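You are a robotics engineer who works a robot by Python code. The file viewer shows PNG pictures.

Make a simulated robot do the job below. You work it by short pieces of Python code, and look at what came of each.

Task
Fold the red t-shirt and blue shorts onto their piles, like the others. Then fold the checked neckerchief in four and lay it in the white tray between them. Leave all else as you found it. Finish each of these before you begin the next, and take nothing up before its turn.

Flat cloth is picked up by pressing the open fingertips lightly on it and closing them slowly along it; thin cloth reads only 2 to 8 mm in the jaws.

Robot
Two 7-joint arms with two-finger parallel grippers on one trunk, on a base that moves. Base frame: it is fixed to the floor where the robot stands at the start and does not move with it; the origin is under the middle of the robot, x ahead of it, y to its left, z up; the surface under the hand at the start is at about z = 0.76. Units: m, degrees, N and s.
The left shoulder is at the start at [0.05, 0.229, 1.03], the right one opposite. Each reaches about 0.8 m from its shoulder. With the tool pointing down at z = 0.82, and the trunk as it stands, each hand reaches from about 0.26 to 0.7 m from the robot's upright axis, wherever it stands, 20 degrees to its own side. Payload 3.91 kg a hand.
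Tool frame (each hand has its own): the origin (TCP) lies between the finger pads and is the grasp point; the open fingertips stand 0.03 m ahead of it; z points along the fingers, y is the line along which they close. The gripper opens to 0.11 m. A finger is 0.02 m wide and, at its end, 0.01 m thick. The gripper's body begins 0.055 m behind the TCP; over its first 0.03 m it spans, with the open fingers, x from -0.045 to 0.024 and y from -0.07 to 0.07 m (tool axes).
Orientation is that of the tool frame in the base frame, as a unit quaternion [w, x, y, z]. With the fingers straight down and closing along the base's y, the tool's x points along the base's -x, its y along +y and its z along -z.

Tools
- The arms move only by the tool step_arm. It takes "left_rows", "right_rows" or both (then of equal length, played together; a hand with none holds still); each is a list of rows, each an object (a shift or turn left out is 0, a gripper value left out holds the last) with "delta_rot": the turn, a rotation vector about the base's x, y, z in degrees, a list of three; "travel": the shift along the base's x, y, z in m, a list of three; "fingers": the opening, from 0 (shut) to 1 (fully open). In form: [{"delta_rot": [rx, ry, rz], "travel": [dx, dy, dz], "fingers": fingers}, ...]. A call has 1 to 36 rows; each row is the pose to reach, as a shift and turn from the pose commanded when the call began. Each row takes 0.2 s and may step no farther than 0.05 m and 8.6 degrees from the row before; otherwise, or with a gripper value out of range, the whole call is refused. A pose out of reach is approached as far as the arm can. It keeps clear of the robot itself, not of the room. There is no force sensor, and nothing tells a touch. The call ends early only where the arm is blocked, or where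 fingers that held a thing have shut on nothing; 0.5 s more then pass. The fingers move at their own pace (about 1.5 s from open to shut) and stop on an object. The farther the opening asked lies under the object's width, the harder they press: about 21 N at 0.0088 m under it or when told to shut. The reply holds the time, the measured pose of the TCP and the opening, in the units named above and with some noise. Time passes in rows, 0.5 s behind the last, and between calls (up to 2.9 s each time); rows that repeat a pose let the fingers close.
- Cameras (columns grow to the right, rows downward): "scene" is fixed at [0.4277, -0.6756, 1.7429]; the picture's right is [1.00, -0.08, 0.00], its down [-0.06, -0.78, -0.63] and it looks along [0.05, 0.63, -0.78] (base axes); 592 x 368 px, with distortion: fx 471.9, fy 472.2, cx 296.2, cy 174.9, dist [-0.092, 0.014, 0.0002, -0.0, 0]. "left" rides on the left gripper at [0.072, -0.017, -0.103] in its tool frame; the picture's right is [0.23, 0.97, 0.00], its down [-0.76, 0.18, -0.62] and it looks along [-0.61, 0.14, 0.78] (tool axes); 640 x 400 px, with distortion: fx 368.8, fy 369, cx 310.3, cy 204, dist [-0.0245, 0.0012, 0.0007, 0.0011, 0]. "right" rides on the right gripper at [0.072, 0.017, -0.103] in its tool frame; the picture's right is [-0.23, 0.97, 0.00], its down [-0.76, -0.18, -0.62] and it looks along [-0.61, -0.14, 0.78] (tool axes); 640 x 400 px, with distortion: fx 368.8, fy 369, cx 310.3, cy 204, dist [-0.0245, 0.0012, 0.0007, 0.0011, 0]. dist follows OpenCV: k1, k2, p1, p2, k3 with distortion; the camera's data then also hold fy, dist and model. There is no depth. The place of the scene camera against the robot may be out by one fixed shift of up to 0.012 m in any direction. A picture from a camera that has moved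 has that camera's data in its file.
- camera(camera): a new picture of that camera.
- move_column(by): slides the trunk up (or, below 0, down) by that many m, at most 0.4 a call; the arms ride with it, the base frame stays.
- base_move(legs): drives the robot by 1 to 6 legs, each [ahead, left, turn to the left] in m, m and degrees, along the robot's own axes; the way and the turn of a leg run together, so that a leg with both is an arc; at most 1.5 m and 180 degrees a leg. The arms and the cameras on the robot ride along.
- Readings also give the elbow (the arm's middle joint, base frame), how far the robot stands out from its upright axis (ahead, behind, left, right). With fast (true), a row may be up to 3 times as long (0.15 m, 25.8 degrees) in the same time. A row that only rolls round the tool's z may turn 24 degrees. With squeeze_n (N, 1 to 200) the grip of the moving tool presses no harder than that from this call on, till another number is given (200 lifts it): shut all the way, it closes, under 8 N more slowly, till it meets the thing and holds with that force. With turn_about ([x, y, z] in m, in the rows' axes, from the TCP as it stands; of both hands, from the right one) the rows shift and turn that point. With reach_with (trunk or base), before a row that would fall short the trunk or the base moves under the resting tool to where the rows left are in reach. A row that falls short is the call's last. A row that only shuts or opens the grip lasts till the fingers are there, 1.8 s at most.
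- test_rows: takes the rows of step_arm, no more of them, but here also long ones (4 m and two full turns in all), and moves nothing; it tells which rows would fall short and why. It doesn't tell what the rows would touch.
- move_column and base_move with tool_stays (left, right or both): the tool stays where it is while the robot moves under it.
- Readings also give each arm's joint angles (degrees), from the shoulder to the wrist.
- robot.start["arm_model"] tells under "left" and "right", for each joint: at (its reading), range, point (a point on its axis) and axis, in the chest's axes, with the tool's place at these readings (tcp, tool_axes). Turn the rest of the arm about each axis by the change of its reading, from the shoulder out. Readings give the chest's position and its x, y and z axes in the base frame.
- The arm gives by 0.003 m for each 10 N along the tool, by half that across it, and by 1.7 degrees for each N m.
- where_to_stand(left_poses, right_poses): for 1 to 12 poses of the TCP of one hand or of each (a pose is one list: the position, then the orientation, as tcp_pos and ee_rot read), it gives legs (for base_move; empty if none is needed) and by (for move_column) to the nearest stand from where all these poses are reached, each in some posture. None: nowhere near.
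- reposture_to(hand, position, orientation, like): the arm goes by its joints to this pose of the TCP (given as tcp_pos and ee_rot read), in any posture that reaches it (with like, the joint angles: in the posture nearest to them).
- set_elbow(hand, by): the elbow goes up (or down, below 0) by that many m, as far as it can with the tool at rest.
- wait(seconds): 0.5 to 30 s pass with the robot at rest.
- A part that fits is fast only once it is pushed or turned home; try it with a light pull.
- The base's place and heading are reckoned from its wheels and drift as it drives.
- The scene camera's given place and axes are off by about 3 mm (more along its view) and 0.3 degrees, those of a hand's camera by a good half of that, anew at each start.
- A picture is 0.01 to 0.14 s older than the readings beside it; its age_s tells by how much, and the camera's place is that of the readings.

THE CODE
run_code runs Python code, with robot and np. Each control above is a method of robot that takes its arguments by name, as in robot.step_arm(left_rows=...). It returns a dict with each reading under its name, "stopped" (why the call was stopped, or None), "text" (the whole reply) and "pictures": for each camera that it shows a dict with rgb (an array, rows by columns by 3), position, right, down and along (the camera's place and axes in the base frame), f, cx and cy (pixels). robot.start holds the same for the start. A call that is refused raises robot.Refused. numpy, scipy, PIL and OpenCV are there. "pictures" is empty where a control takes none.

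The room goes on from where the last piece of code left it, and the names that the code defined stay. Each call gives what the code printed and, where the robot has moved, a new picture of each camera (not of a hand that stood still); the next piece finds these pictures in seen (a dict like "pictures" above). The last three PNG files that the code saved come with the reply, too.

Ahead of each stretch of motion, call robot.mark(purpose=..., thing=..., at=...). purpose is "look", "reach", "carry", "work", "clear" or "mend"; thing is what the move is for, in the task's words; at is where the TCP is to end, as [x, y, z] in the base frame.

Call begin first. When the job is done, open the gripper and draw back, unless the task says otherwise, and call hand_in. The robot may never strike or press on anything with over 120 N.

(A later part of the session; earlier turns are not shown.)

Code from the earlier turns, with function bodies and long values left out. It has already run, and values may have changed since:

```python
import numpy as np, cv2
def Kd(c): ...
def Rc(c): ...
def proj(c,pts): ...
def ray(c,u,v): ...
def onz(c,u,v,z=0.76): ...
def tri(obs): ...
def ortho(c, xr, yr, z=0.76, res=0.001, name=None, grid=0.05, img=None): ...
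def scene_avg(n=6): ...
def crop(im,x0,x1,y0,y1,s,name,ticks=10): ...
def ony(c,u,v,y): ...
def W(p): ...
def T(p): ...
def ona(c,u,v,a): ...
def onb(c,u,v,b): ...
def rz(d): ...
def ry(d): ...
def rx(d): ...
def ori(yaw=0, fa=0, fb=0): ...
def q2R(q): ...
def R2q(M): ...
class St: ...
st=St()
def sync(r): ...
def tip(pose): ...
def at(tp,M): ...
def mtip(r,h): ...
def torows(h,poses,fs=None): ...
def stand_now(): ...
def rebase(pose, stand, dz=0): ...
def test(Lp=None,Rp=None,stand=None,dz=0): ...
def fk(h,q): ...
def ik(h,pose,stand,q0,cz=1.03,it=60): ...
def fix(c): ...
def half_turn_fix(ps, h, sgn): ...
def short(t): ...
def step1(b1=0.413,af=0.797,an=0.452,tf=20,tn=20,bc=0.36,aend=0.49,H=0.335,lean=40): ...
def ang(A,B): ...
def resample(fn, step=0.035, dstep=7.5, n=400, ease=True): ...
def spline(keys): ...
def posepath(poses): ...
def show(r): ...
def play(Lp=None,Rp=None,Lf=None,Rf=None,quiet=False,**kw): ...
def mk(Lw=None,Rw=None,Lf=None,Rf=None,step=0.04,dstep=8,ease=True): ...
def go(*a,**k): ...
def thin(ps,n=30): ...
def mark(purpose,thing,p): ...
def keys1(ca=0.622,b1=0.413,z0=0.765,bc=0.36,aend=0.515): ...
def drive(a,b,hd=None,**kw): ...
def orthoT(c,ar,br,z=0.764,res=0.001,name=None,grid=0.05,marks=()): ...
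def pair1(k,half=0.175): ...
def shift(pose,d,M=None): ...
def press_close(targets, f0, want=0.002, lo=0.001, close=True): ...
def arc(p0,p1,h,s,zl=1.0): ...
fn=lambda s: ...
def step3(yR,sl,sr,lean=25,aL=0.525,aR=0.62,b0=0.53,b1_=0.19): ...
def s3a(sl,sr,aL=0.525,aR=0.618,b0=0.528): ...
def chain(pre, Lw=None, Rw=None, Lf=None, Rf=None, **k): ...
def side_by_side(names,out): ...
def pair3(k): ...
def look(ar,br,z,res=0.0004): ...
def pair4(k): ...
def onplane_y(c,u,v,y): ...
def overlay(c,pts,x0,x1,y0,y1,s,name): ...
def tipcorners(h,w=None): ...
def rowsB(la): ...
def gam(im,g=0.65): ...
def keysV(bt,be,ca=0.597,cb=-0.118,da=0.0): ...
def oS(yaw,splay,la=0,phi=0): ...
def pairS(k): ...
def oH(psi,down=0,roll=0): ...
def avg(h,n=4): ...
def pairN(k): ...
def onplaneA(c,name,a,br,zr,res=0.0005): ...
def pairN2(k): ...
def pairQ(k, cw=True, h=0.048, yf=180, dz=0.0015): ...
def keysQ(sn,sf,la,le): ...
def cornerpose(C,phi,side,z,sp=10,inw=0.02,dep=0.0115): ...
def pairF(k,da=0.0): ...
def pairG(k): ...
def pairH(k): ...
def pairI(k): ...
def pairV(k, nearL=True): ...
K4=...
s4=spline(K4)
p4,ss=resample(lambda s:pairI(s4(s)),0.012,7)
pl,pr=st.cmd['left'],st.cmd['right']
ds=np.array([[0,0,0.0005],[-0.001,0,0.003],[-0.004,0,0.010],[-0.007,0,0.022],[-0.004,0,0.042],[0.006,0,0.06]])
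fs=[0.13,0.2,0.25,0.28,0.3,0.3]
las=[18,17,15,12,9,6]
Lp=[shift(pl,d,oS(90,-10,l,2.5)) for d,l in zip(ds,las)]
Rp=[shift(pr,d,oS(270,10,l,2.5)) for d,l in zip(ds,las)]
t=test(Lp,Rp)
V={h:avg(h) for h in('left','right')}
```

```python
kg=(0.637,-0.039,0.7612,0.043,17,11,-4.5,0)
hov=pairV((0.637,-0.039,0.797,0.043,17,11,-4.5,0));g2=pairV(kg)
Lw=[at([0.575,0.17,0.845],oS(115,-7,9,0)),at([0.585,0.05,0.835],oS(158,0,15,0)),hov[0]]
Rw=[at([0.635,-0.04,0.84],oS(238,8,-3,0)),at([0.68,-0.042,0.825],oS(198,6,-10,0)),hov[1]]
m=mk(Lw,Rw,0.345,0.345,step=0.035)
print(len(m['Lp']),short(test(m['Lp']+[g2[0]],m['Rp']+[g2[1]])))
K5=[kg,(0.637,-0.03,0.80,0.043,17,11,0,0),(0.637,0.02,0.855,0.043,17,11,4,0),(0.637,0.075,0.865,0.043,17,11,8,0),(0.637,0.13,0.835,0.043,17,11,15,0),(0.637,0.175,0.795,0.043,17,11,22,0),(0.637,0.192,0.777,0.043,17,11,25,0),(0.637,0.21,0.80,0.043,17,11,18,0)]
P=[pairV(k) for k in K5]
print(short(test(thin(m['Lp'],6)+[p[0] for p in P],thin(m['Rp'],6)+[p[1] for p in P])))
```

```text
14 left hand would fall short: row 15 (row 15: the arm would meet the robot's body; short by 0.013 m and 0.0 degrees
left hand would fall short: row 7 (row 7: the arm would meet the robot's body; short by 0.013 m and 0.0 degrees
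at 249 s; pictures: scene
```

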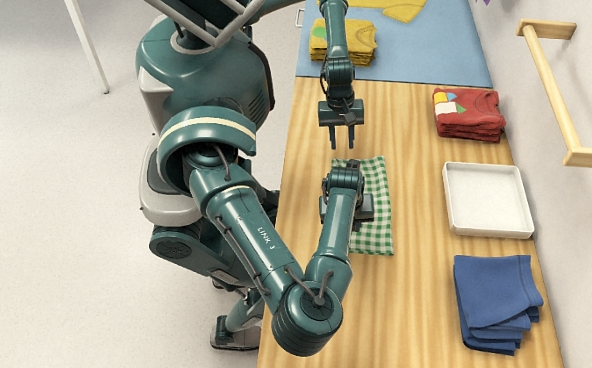

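```python
def seqV(sn,sf,dz=0,le=25):
    hov=pairV((0.637,-0.039,0.797,0.043,sn,sf,-4.5,0))
    Lw=[at([0.575,0.17,0.845],oS(115,-7,9,0)),at([0.585,0.05,0.835],oS(158,0,sn-2,0)),hov[0]]
    Rw=[at([0.635,-0.04,0.84],oS(238,8,-3,0)),at([0.68,-0.042,0.825],oS(198,6,-sf+1,0)),hov[1]]
    K5=[(0.637,-0.039,0.7605,0.043,sn,sf,-4.5,0),(0.637,-0.03,0.80,0.043,sn,sf,0,0),(0.637,0.02,0.855,0.043,sn,sf,4,0),(0.637,0.075,0.865,0.043,sn,sf,8,0),(0.637,0.13,0.835,0.043,sn,sf,le*.6,0),(0.637,0.175,0.795,0.043,sn,sf,le*.9,0),(0.637,0.192,0.777,0.043,sn,sf,le,0),(0.637,0.21,0.80,0.043,sn,sf,le*.7,0)]
    P=[pairV(k) for k in K5]
    kw=dict(stand=stand_now(),dz=dz) if dz else {}
    return short(test(Lw+[p[0] for p in P],Rw+[p[1] for p in P],**kw))
for sn,sf in ((14,14),(12,16),(10,18),(8,20),(12,12),(10,14),(10,10)): print(sn,sf,seqV(sn,sf))
for dz in (-0.03,-0.06): print(dz,seqV(17,11,dz))
```

```text
14 14 left hand would fall short: row 4 (row 4: the arm would meet the robot's body; short by 0.024 m and 0.0 degrees
12 16 left hand would fall short: row 4 (row 4: the arm would meet the robot's body; short by 0.017 m and 0.0 degrees
10 18 left hand would fall short: row 4 (row 4: the arm would meet the robot's body; short by 0.026 m and 0.0 degrees
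8 20 left hand would fall short: row 4 (row 4: the arm would meet the robot's body; short by 0.029 m and 0.0 degrees
12 12 left hand would fall short: row 4 (row 4: the arm would meet the robot's body; short by 0.017 m and 0.0 degrees
10 14 left hand would fall short: row 4 (row 4: the arm would meet the robot's body; short by 0.026 m and 0.0 degrees
10 10 left hand would fall short: row 4 (row 4: the arm would meet the robot's body; short by 0.026 m and 0.0 degrees
-0.03 OK
-0.06 OK
at 249 s; pictures: scene
```

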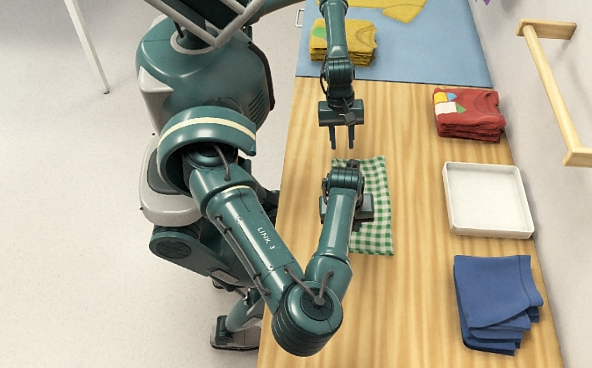

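```python
print(seqV(17,11,-0.035))
Kq=[(0.622,0.09,0,0.83,16,10,0),(0.622,0.09,0,0.765,16,10,-8),(0.63,0.095,10,0.90,16,10,3),(0.72,0.11,50,0.945,16,10,20),(0.84,0.122,90,0.95,16,10,38),(1.0,0.122,90,0.92,16,10,45),(0.97,0.122,90,0.88,16,10,42),(0.92,0.122,90,0.83,16,10,38),(0.885,0.122,90,0.785,16,10,35)]
P=[pairQ(k) for k in Kq]
Lw0=[at([0.575,0.17,0.845],oS(115,-7,9,0))];Rw0=[at([0.68,-0.0,0.85],oS(198,6,-10,0))]
tq=test(Lw0+[p[0] for p in P],Rw0+[p[1] for p in P],stand=stand_now(),dz=-0.035);print(short(tq))
```

```text
OK
OK
at 249 s; pictures: scene
```

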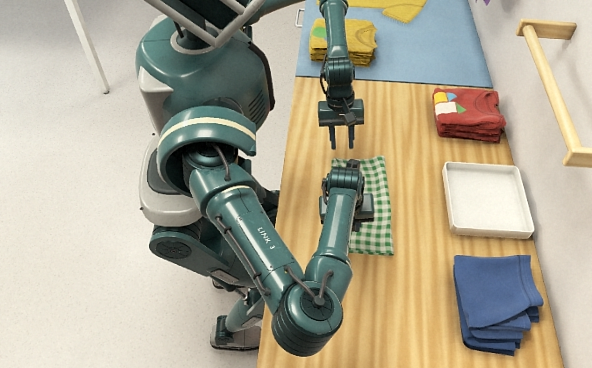

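```python
hov=pairV((0.637,-0.039,0.832,0.043,17,11,-4.5,0))
Lw=[at([0.575,0.17,0.842],oS(115,-7,9,0)),at([0.585,0.05,0.84],oS(158,0,15,0)),hov[0]]
Rw=[at([0.635,-0.04,0.836],oS(238,8,-3,0)),at([0.68,-0.042,0.834],oS(198,6,-10,0)),hov[1]]
m=mk(Lw,Rw,0.345,0.345,step=0.035)
t=test(m['Lp'],m['Rp']);print(len(m['Lp']),short(t))
if t.startswith('every'):
    mark('reach','checked neckerchief',g2[1][0]);r=play(**m)
    r=robot.move_column(by=-0.035);print(r['stopped']);sync(r);show(r)
    V={h:avg(h) for h in('left','right')}
    mk_=[tip(g)+s*0.019*g[1][:,1]+t*0.01*g[1][:,0] for g in g2 for s in(-1,1) for t in(-1,1)]
    orthoT(V['left'],(0.53,0.73),(-0.09,0.07),z=0.764,name='/tmp/a.png',res=0.00022,grid=0.01,marks=mk_)
    orthoT(V['right'],(0.53,0.73),(-0.09,0.07),z=0.762,name='/tmp/b.png',res=0.00022,grid=0.01,marks=mk_)
    side_by_side(['/tmp/a.png','/tmp/b.png'],'o0.png')
```

```text
14 OK
t 252.6 stopped: None
  left tip [ 0.5941 -0.0369  0.8328] cmd [ 0.594  -0.039   0.8335] rot err 0.3 open 0.0368 q [69.8, -23.5, -91.7, 79.9, -126.1, 98.8, 92.8]
  right tip [ 0.6802 -0.039   0.8308] cmd [ 0.68   -0.039   0.8305] rot err 0.1 open 0.0373 q [84.5, 51.9, -98.2, 103.8, -84.3, 80.4, 58.3]
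None
t 253.7 stopped: None
  left tip [ 0.5942 -0.0368  0.7984] cmd [ 0.5942 -0.0368  0.7984] rot err 0.0 open 0.0368 q [69.7, -23.4, -91.6, 80.0, -126.3, 98.8, 92.7]
  right tip [ 0.6803 -0.0389  0.7959] cmd [ 0.6803 -0.0389  0.7959] rot err 0.0 open 0.0373 q [84.5, 51.8, -98.1, 103.7, -84.4, 80.4, 58.2]
at 254 s; pictures: scene, right, left, a.png, b.png, o0.png
```

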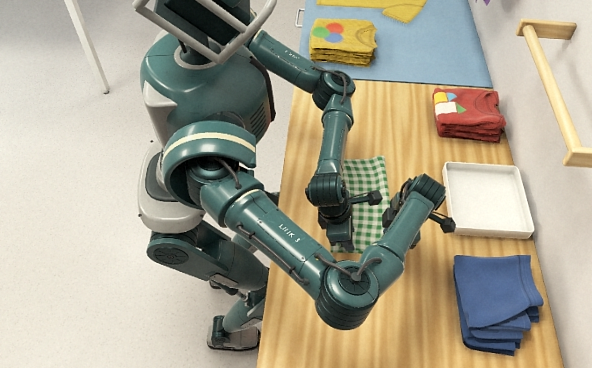

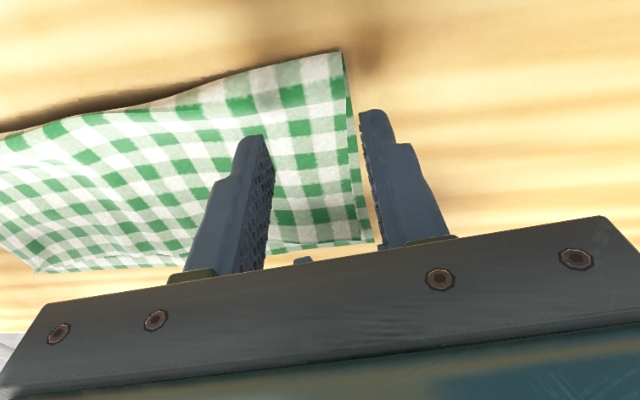

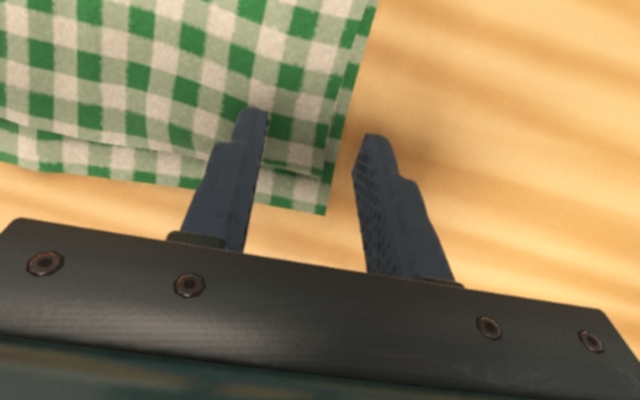

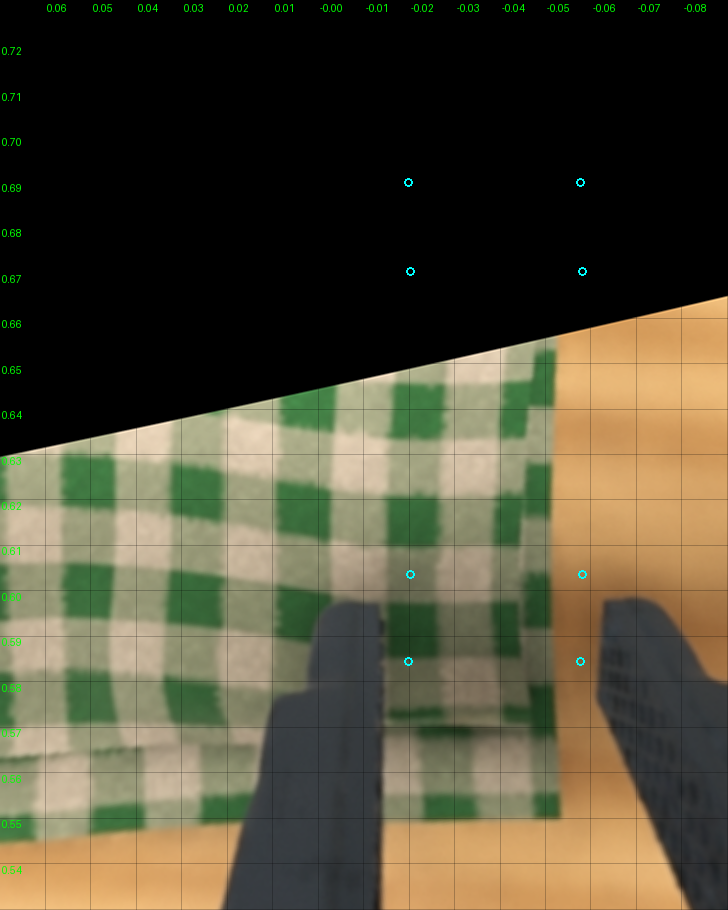

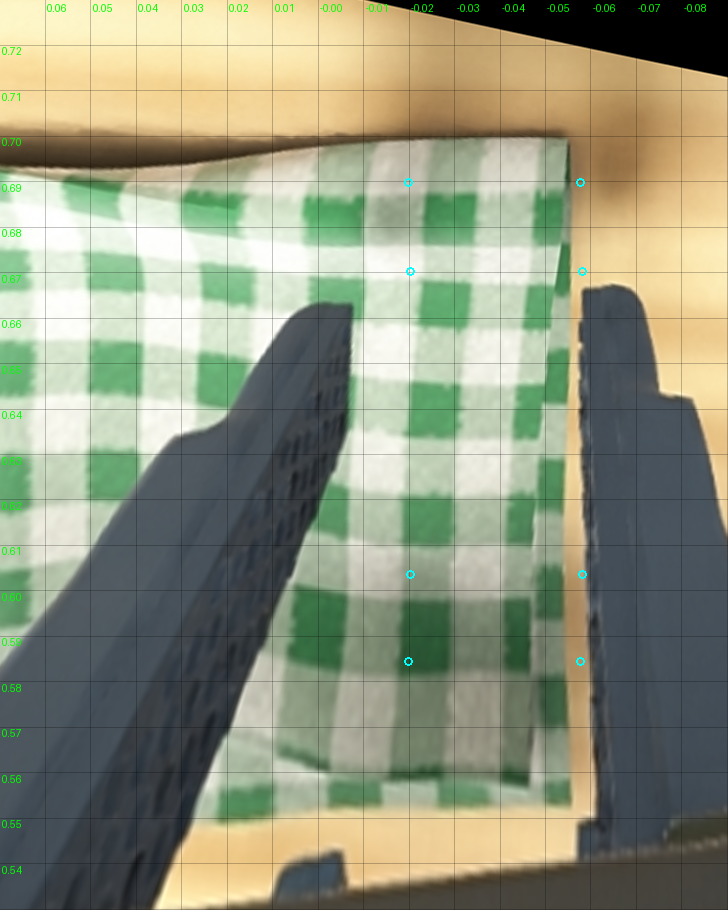

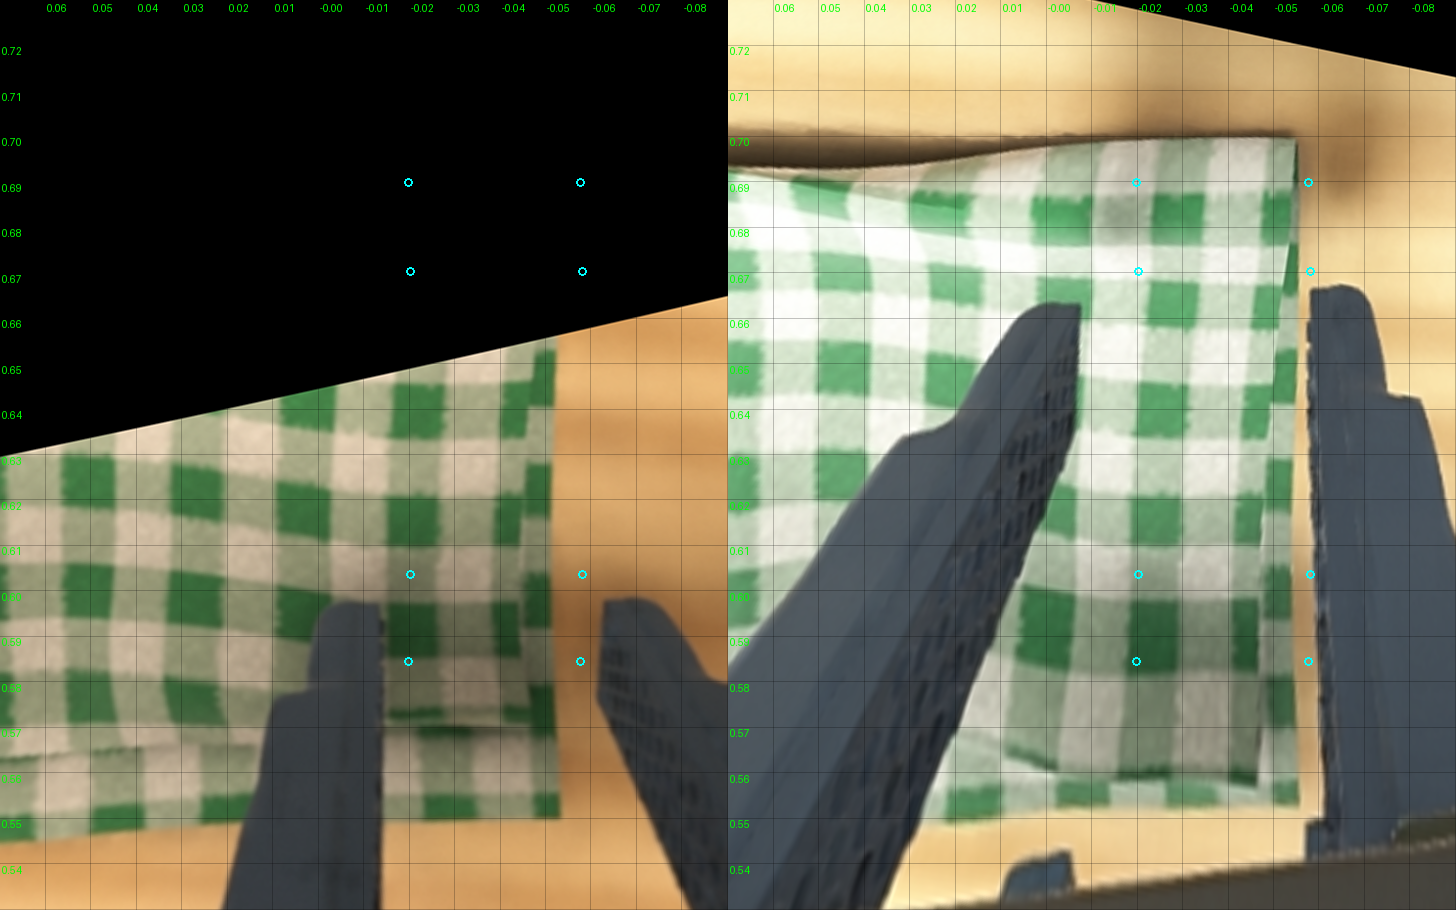

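```python
gL=at([0.595,-0.0385,0.7635],g2[0][1]);gR=at([0.680,-0.0415,0.760],g2[1][1])
t=test([gL],[gR]);print(short(t))
if t.startswith('every'):
    mark('reach','checked neckerchief',gR[0])
    r=press_close({'left':gL,'right':gR},0.345,want=0.002)
    V={h:avg(h) for h in('left','right')}
    crop(V['left']['rgb'],200,420,20,200,4,'/tmp/a.png');crop(V['right']['rgb'],200,420,20,200,4,'/tmp/b.png');side_by_side(['/tmp/a.png','/tmp/b.png'],'c0.png')
```

```text
OK
t 254.6 stopped: None
  left tip [ 0.5949 -0.0388  0.767 ] cmd [ 0.595  -0.0385  0.7635] rot err 0.3 open 0.0366 q [66.4, -23.4, -94.4, 77.6, -129.3, 95.6, 91.9]
  right tip [ 0.6795 -0.0411  0.7623] cmd [ 0.68   -0.0415  0.76  ] rot err 0.1 open 0.0373 q [81.0, 51.1, -99.5, 101.9, -87.2, 77.0, 57.2]
t 256.5 stopped: None
  left tip [ 0.5943 -0.0394  0.7678] cmd [ 0.595  -0.0385  0.765 ] rot err 0.3 open 0.0062 q [66.5, -23.6, -94.2, 77.6, -129.1, 95.9, 92.1]
  right tip [ 0.6809 -0.041   0.7633] cmd [ 0.68   -0.0415  0.7603] rot err 0.2 open 0.0067 q [81.1, 51.2, -99.3, 101.9, -87.1, 77.1, 57.5]
at 257 s; pictures: scene, right, left, a.png, b.png, c0.png
```

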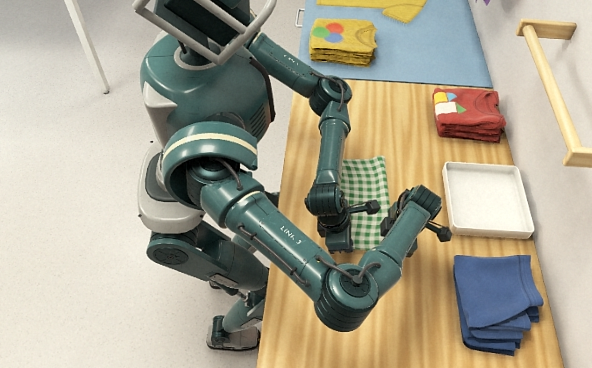

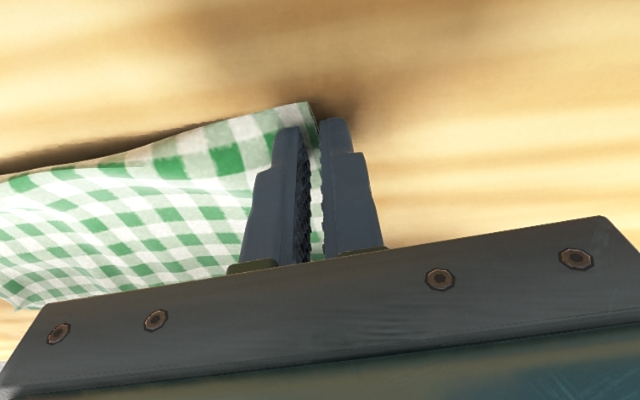

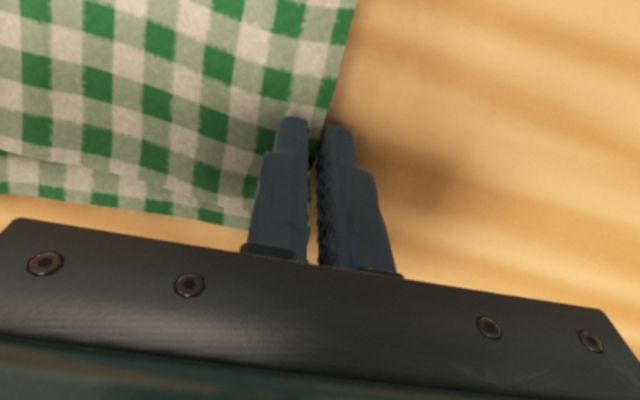

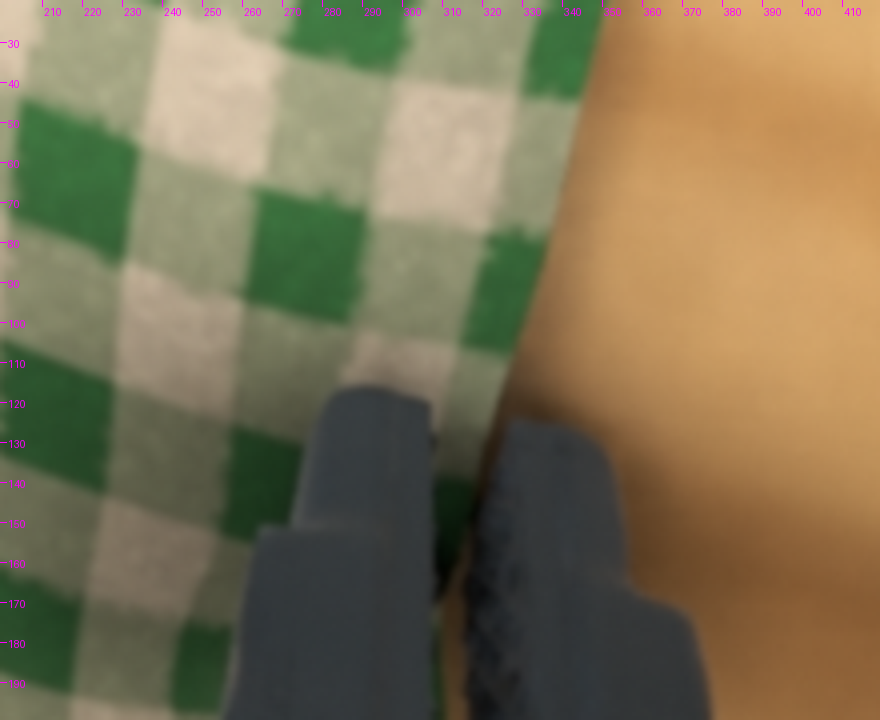

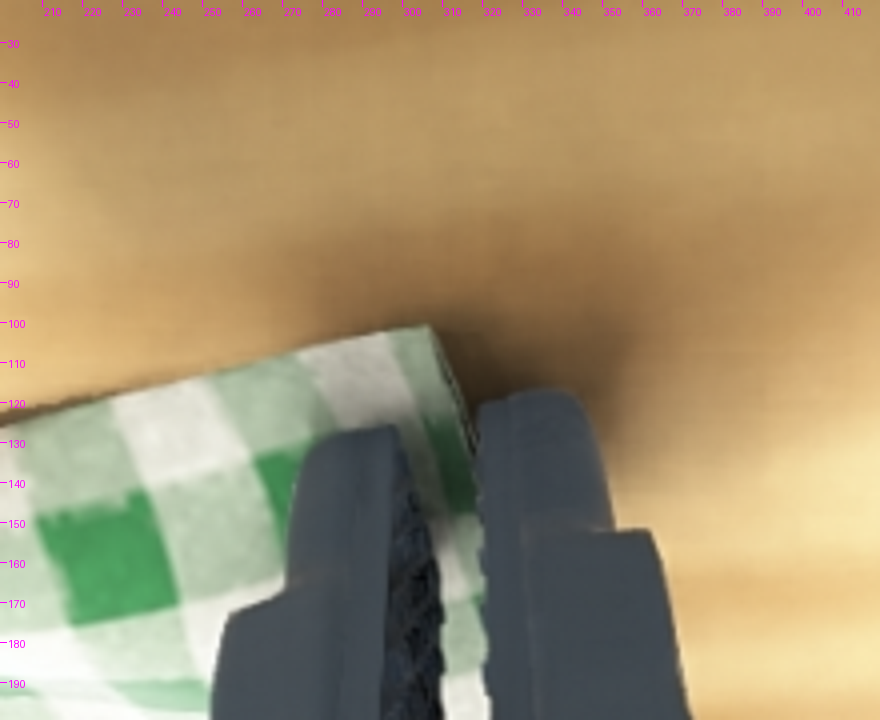

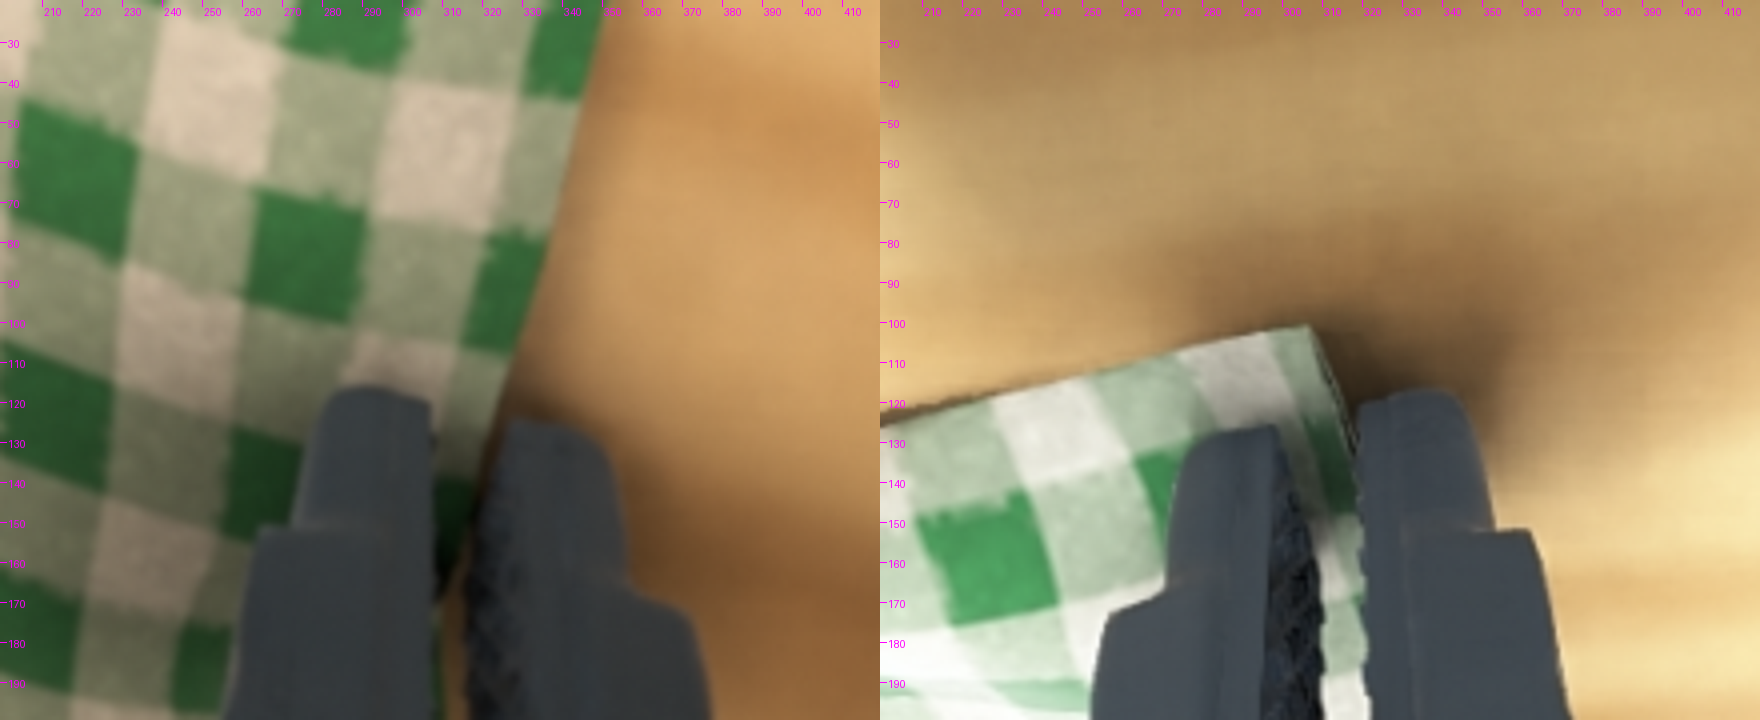

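```python
q=robot.camera(camera='left');print(q['text'][:900])
print(st.last['text'][:1200])
V={h:avg(h) for h in('left','right')}
mk_=[tip(st.cmd[h])+s*0.003*st.cmd[h][1][:,1]+t*0.01*st.cmd[h][1][:,0] for h in V for s in(-1,1) for t in(-1,1)]
orthoT(V['left'],(0.53,0.73),(-0.09,0.07),z=0.765,name='/tmp/a.png',res=0.00022,grid=0.01,marks=mk_)
orthoT(V['right'],(0.53,0.73),(-0.09,0.07),z=0.762,name='/tmp/b.png',res=0.00022,grid=0.01,marks=mk_)
side_by_side(['/tmp/a.png','/tmp/b.png'],'o0.png')
orthoT(fix(scene_avg(4)),(0.48,0.78),(-0.10,0.30),z=0.763,res=0.0005,name='s1.png',grid=0.02);
```

```text
taken
t: 256.5
left_tcp_pos: [0.5713, -0.1346, 0.7964]
left_ee_rot: [-0.025, 0.984, -0.084, 0.152]
left_opening: 0.0062
left_joint angles: [66.5, -23.6, -94.2, 77.6, -129.1, 95.9, 92.1]
left_elbow: [0.5629, 0.1571, 0.9808]
right_tcp_pos: [0.6708, -0.1526, 0.7927]
right_ee_rot: [-0.047, 0.992, -0.077, -0.091]
right_opening: 0.0067
right_joint angles: [81.1, 51.2, -99.3, 101.9, -87.1, 77.1, 57.5]
right_elbow: [0.508, -0.387, 1.0571]
left joints allow a turn about the tool's z of: [260.0, -10.0]
right joints allow a turn about the tool's z of: [110.0, -230.0]
trunk travel left (down, up): [-0.314, 0.189]
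robot x, y, heading: [0.2586, 0.0788, -0.9]
stands out: [0.53, 0.3, 0.3, 0.52]
chest position: [0.2584, 0.0755, 1.0929]
chest axes: [[0.9999, -0.0163, 0.0008], [0.0163, 0.9999, -0.0003], [-0.0008, 0.0003, 1.0]]
at 257 s; pictures: b.png, o0.png, s1.png
```

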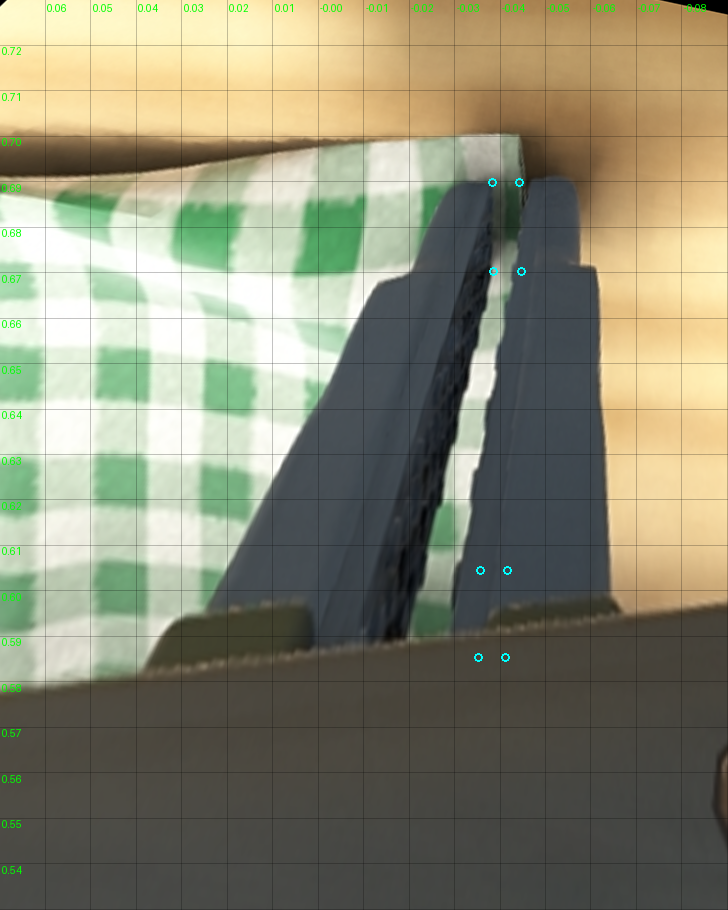

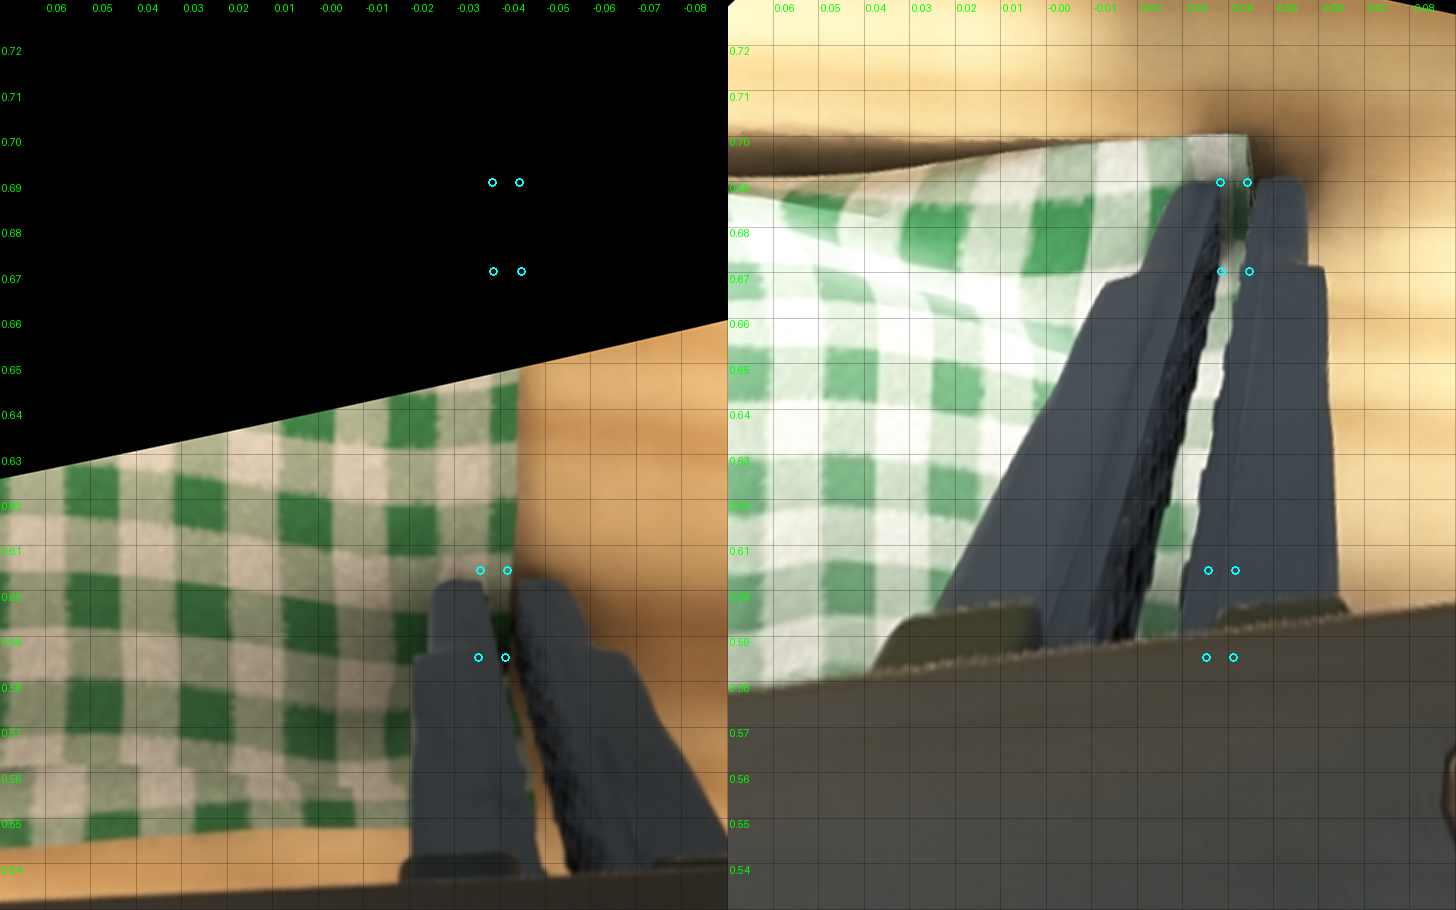

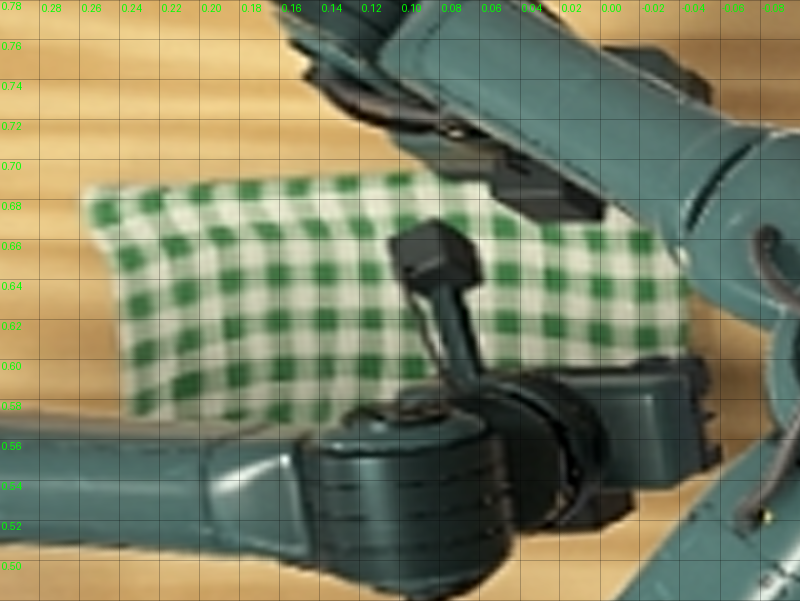

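```python
pl,pr=st.cmd['left'],st.cmd['right'];zs=[0.006,0.012,0.018]
mark('work','checked neckerchief',shift(pr,[0,0,0.018])[0])
r=play([shift(pl,[0,0,z]) for z in zs],[shift(pr,[0,0,z]) for z in zs])
V={h:avg(h) for h in('left','right')}
crop(V['left']['rgb'],200,420,20,240,4,'/tmp/a.png');crop(V['right']['rgb'],200,420,20,240,4,'/tmp/b.png');side_by_side(['/tmp/a.png','/tmp/b.png'],'c0.png')
```

```text
t 257.5 stopped: None
  left tip [ 0.5949 -0.0382  0.7827] cmd [ 0.595  -0.0385  0.783 ] rot err 0.2 open 0.0021 q [66.2, -23.4, -91.4, 78.8, -129.8, 98.6, 91.1]
  right tip [ 0.6793 -0.0417  0.7775] cmd [ 0.68   -0.0415  0.7783] rot err 0.2 open 0.0021 q [82.4, 51.8, -98.6, 103.1, -86.0, 78.8, 58.0]
at 258 s; pictures: scene, right, left, a.png, b.png, c0.png
```

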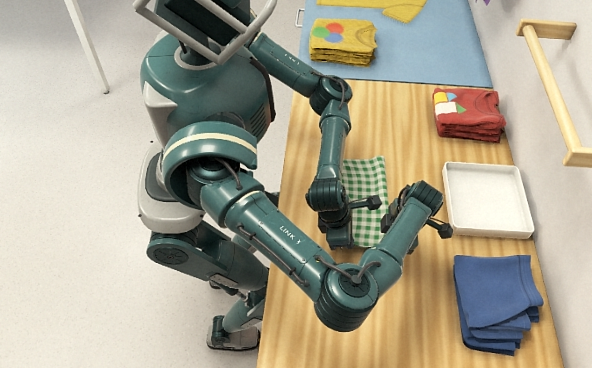

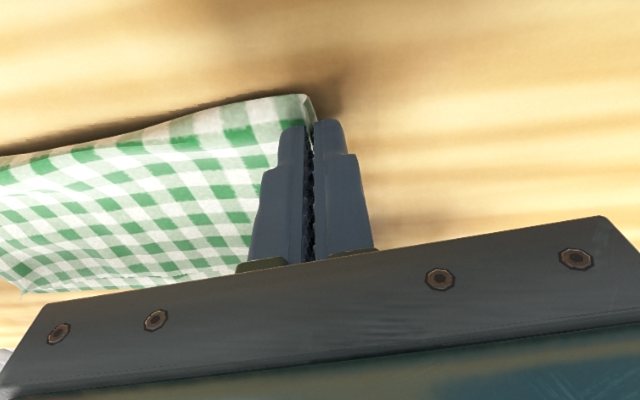

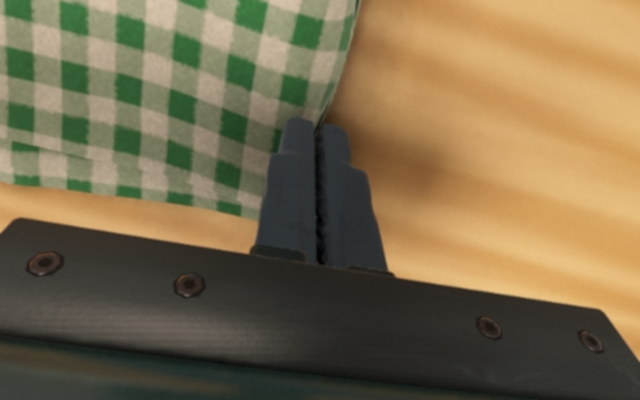

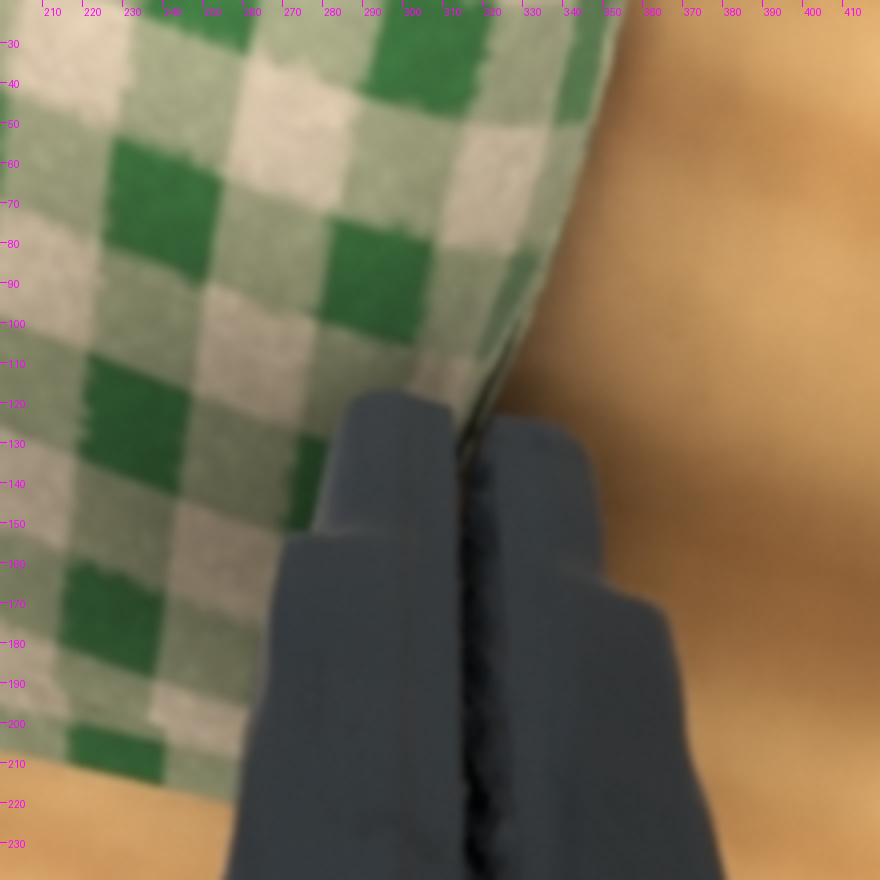

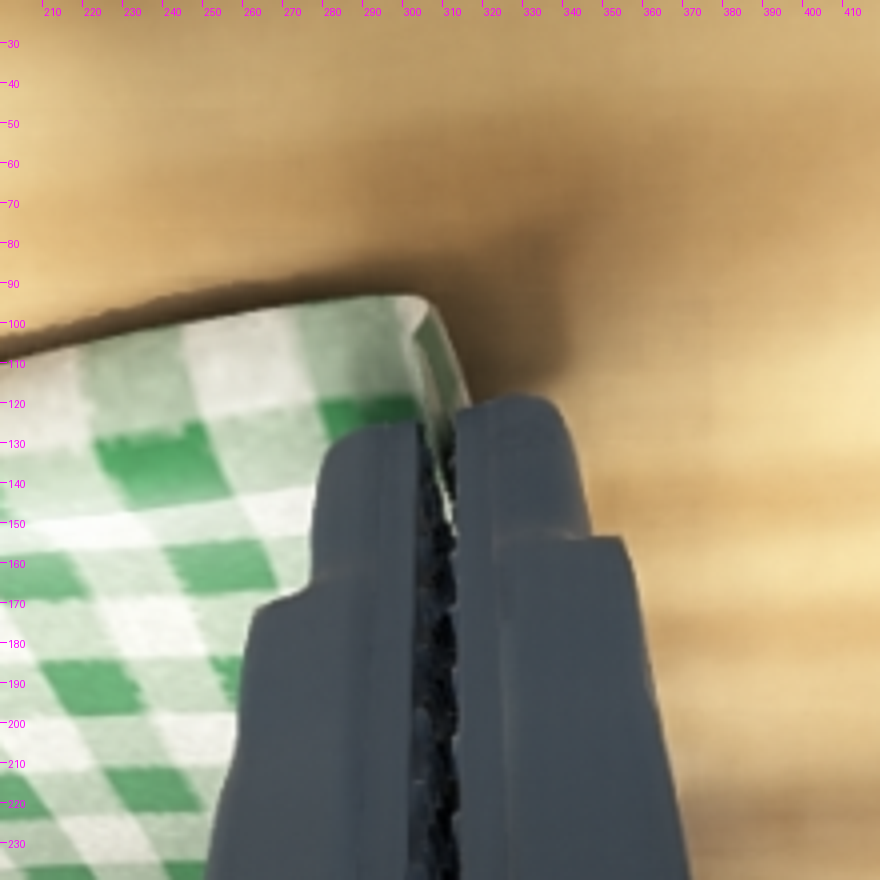

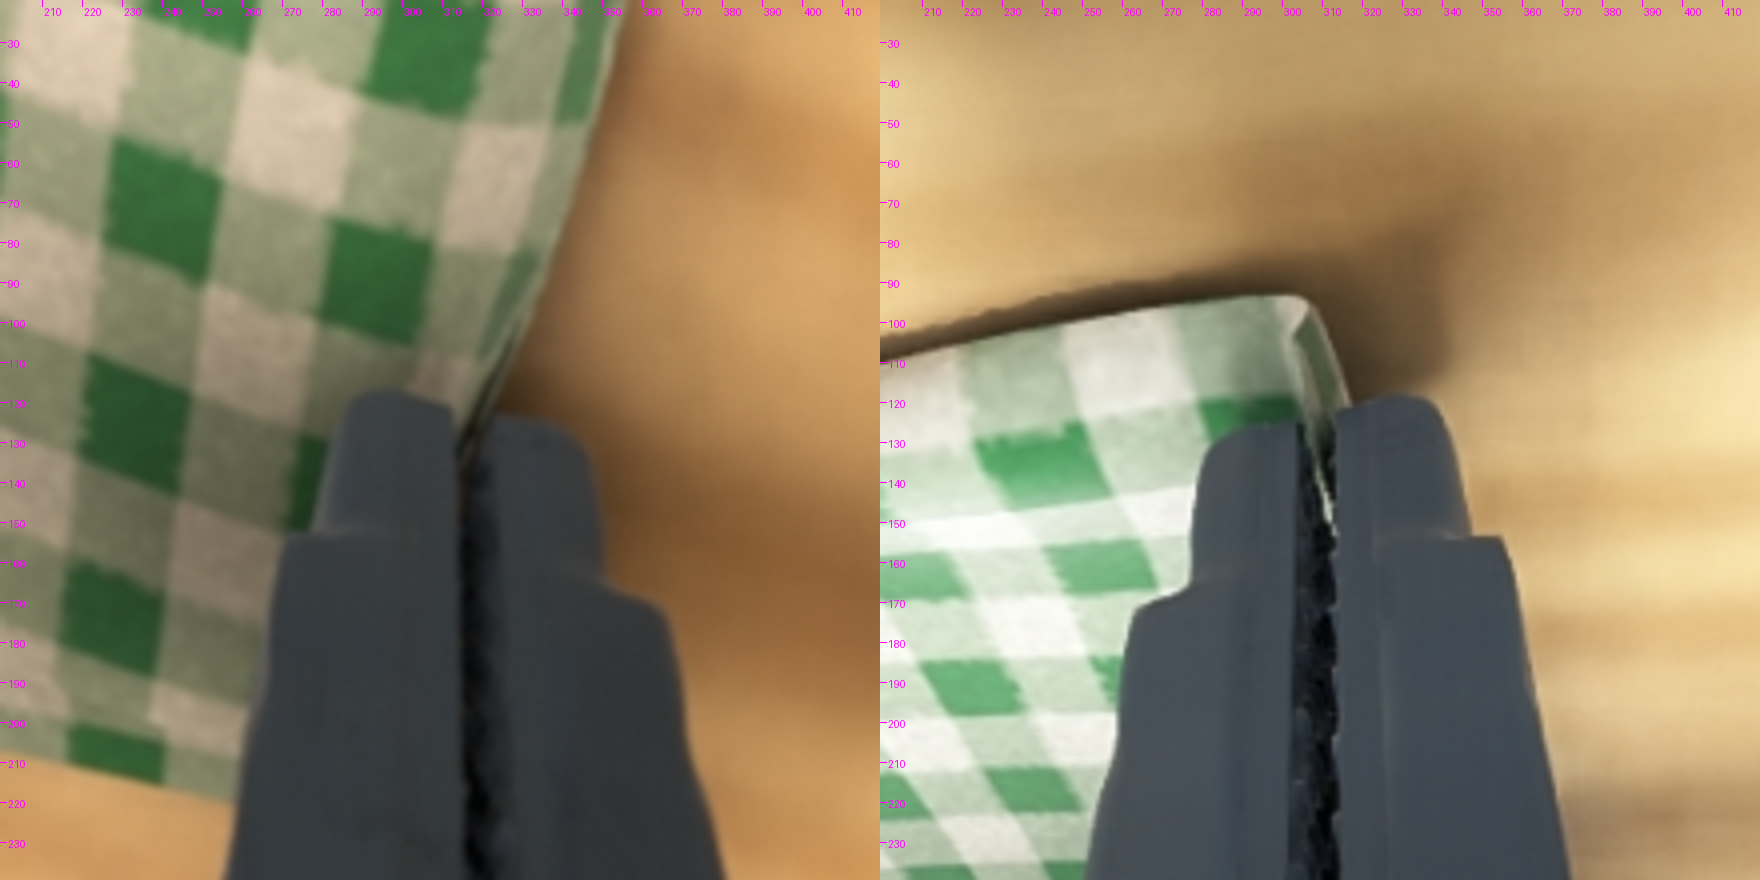

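```python
def pairV2(k):
    ca,cb,z,le=k
    L,R=pairV((ca,cb,z,0.0425,17,11,le,0))
    w=np.clip((0.10-cb)/0.14,0,1)
    return shift(L,[0,0.0015*w+0.001,0.0008]),shift(R,[0,-0.0015*w-0.001,-0.0008])
K6=[(0.6375,-0.040,0.7806,-4.5),(0.637,-0.02,0.825,-1),(0.636,0.025,0.863,3),(0.635,0.08,0.876,7),(0.634,0.135,0.860,11),(0.634,0.18,0.83,14),(0.634,0.208,0.803,15)]
s6=spline(K6);p6,_=resample(lambda s:pairV2(s6(s)),0.02,7)
ex=[pairV2((0.634,0.235,0.774,15)),pairV2((0.634,0.245,0.80,10))]
t=test([p[0] for p in p6+ex],[p[1] for p in p6+ex]);print(short(t),len(p6))
if t.startswith('every'):
    mark('work','checked neckerchief',ex[0][1][0]);r=play([p[0] for p in p6],[p[1] for p in p6])
    o=look((0.50,0.76),(0.04,0.32),0.764,0.00035)
    orthoT(o['scene'],(0.50,0.76),(0.02,0.32),z=0.763,res=0.0005,name='s1.png',grid=0.02)
```

```text
OK 18
t 261.6 stopped: None
  left tip [0.5912 0.2088 0.805 ] cmd [0.5915 0.209  0.8053] rot err 0.4 open 0.0021 q [62.2, 37.6, -80.7, 129.9, -126.3, 80.6, 83.1]
  right tip [0.6757 0.2071 0.8002] cmd [0.6765 0.207  0.8007] rot err 0.3 open 0.0021 q [86.2, -4.5, -101.7, 62.2, -81.2, 95.2, 76.4]
at 262 s; pictures: scene, right, left, right.png, o0.png, s1.png
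```

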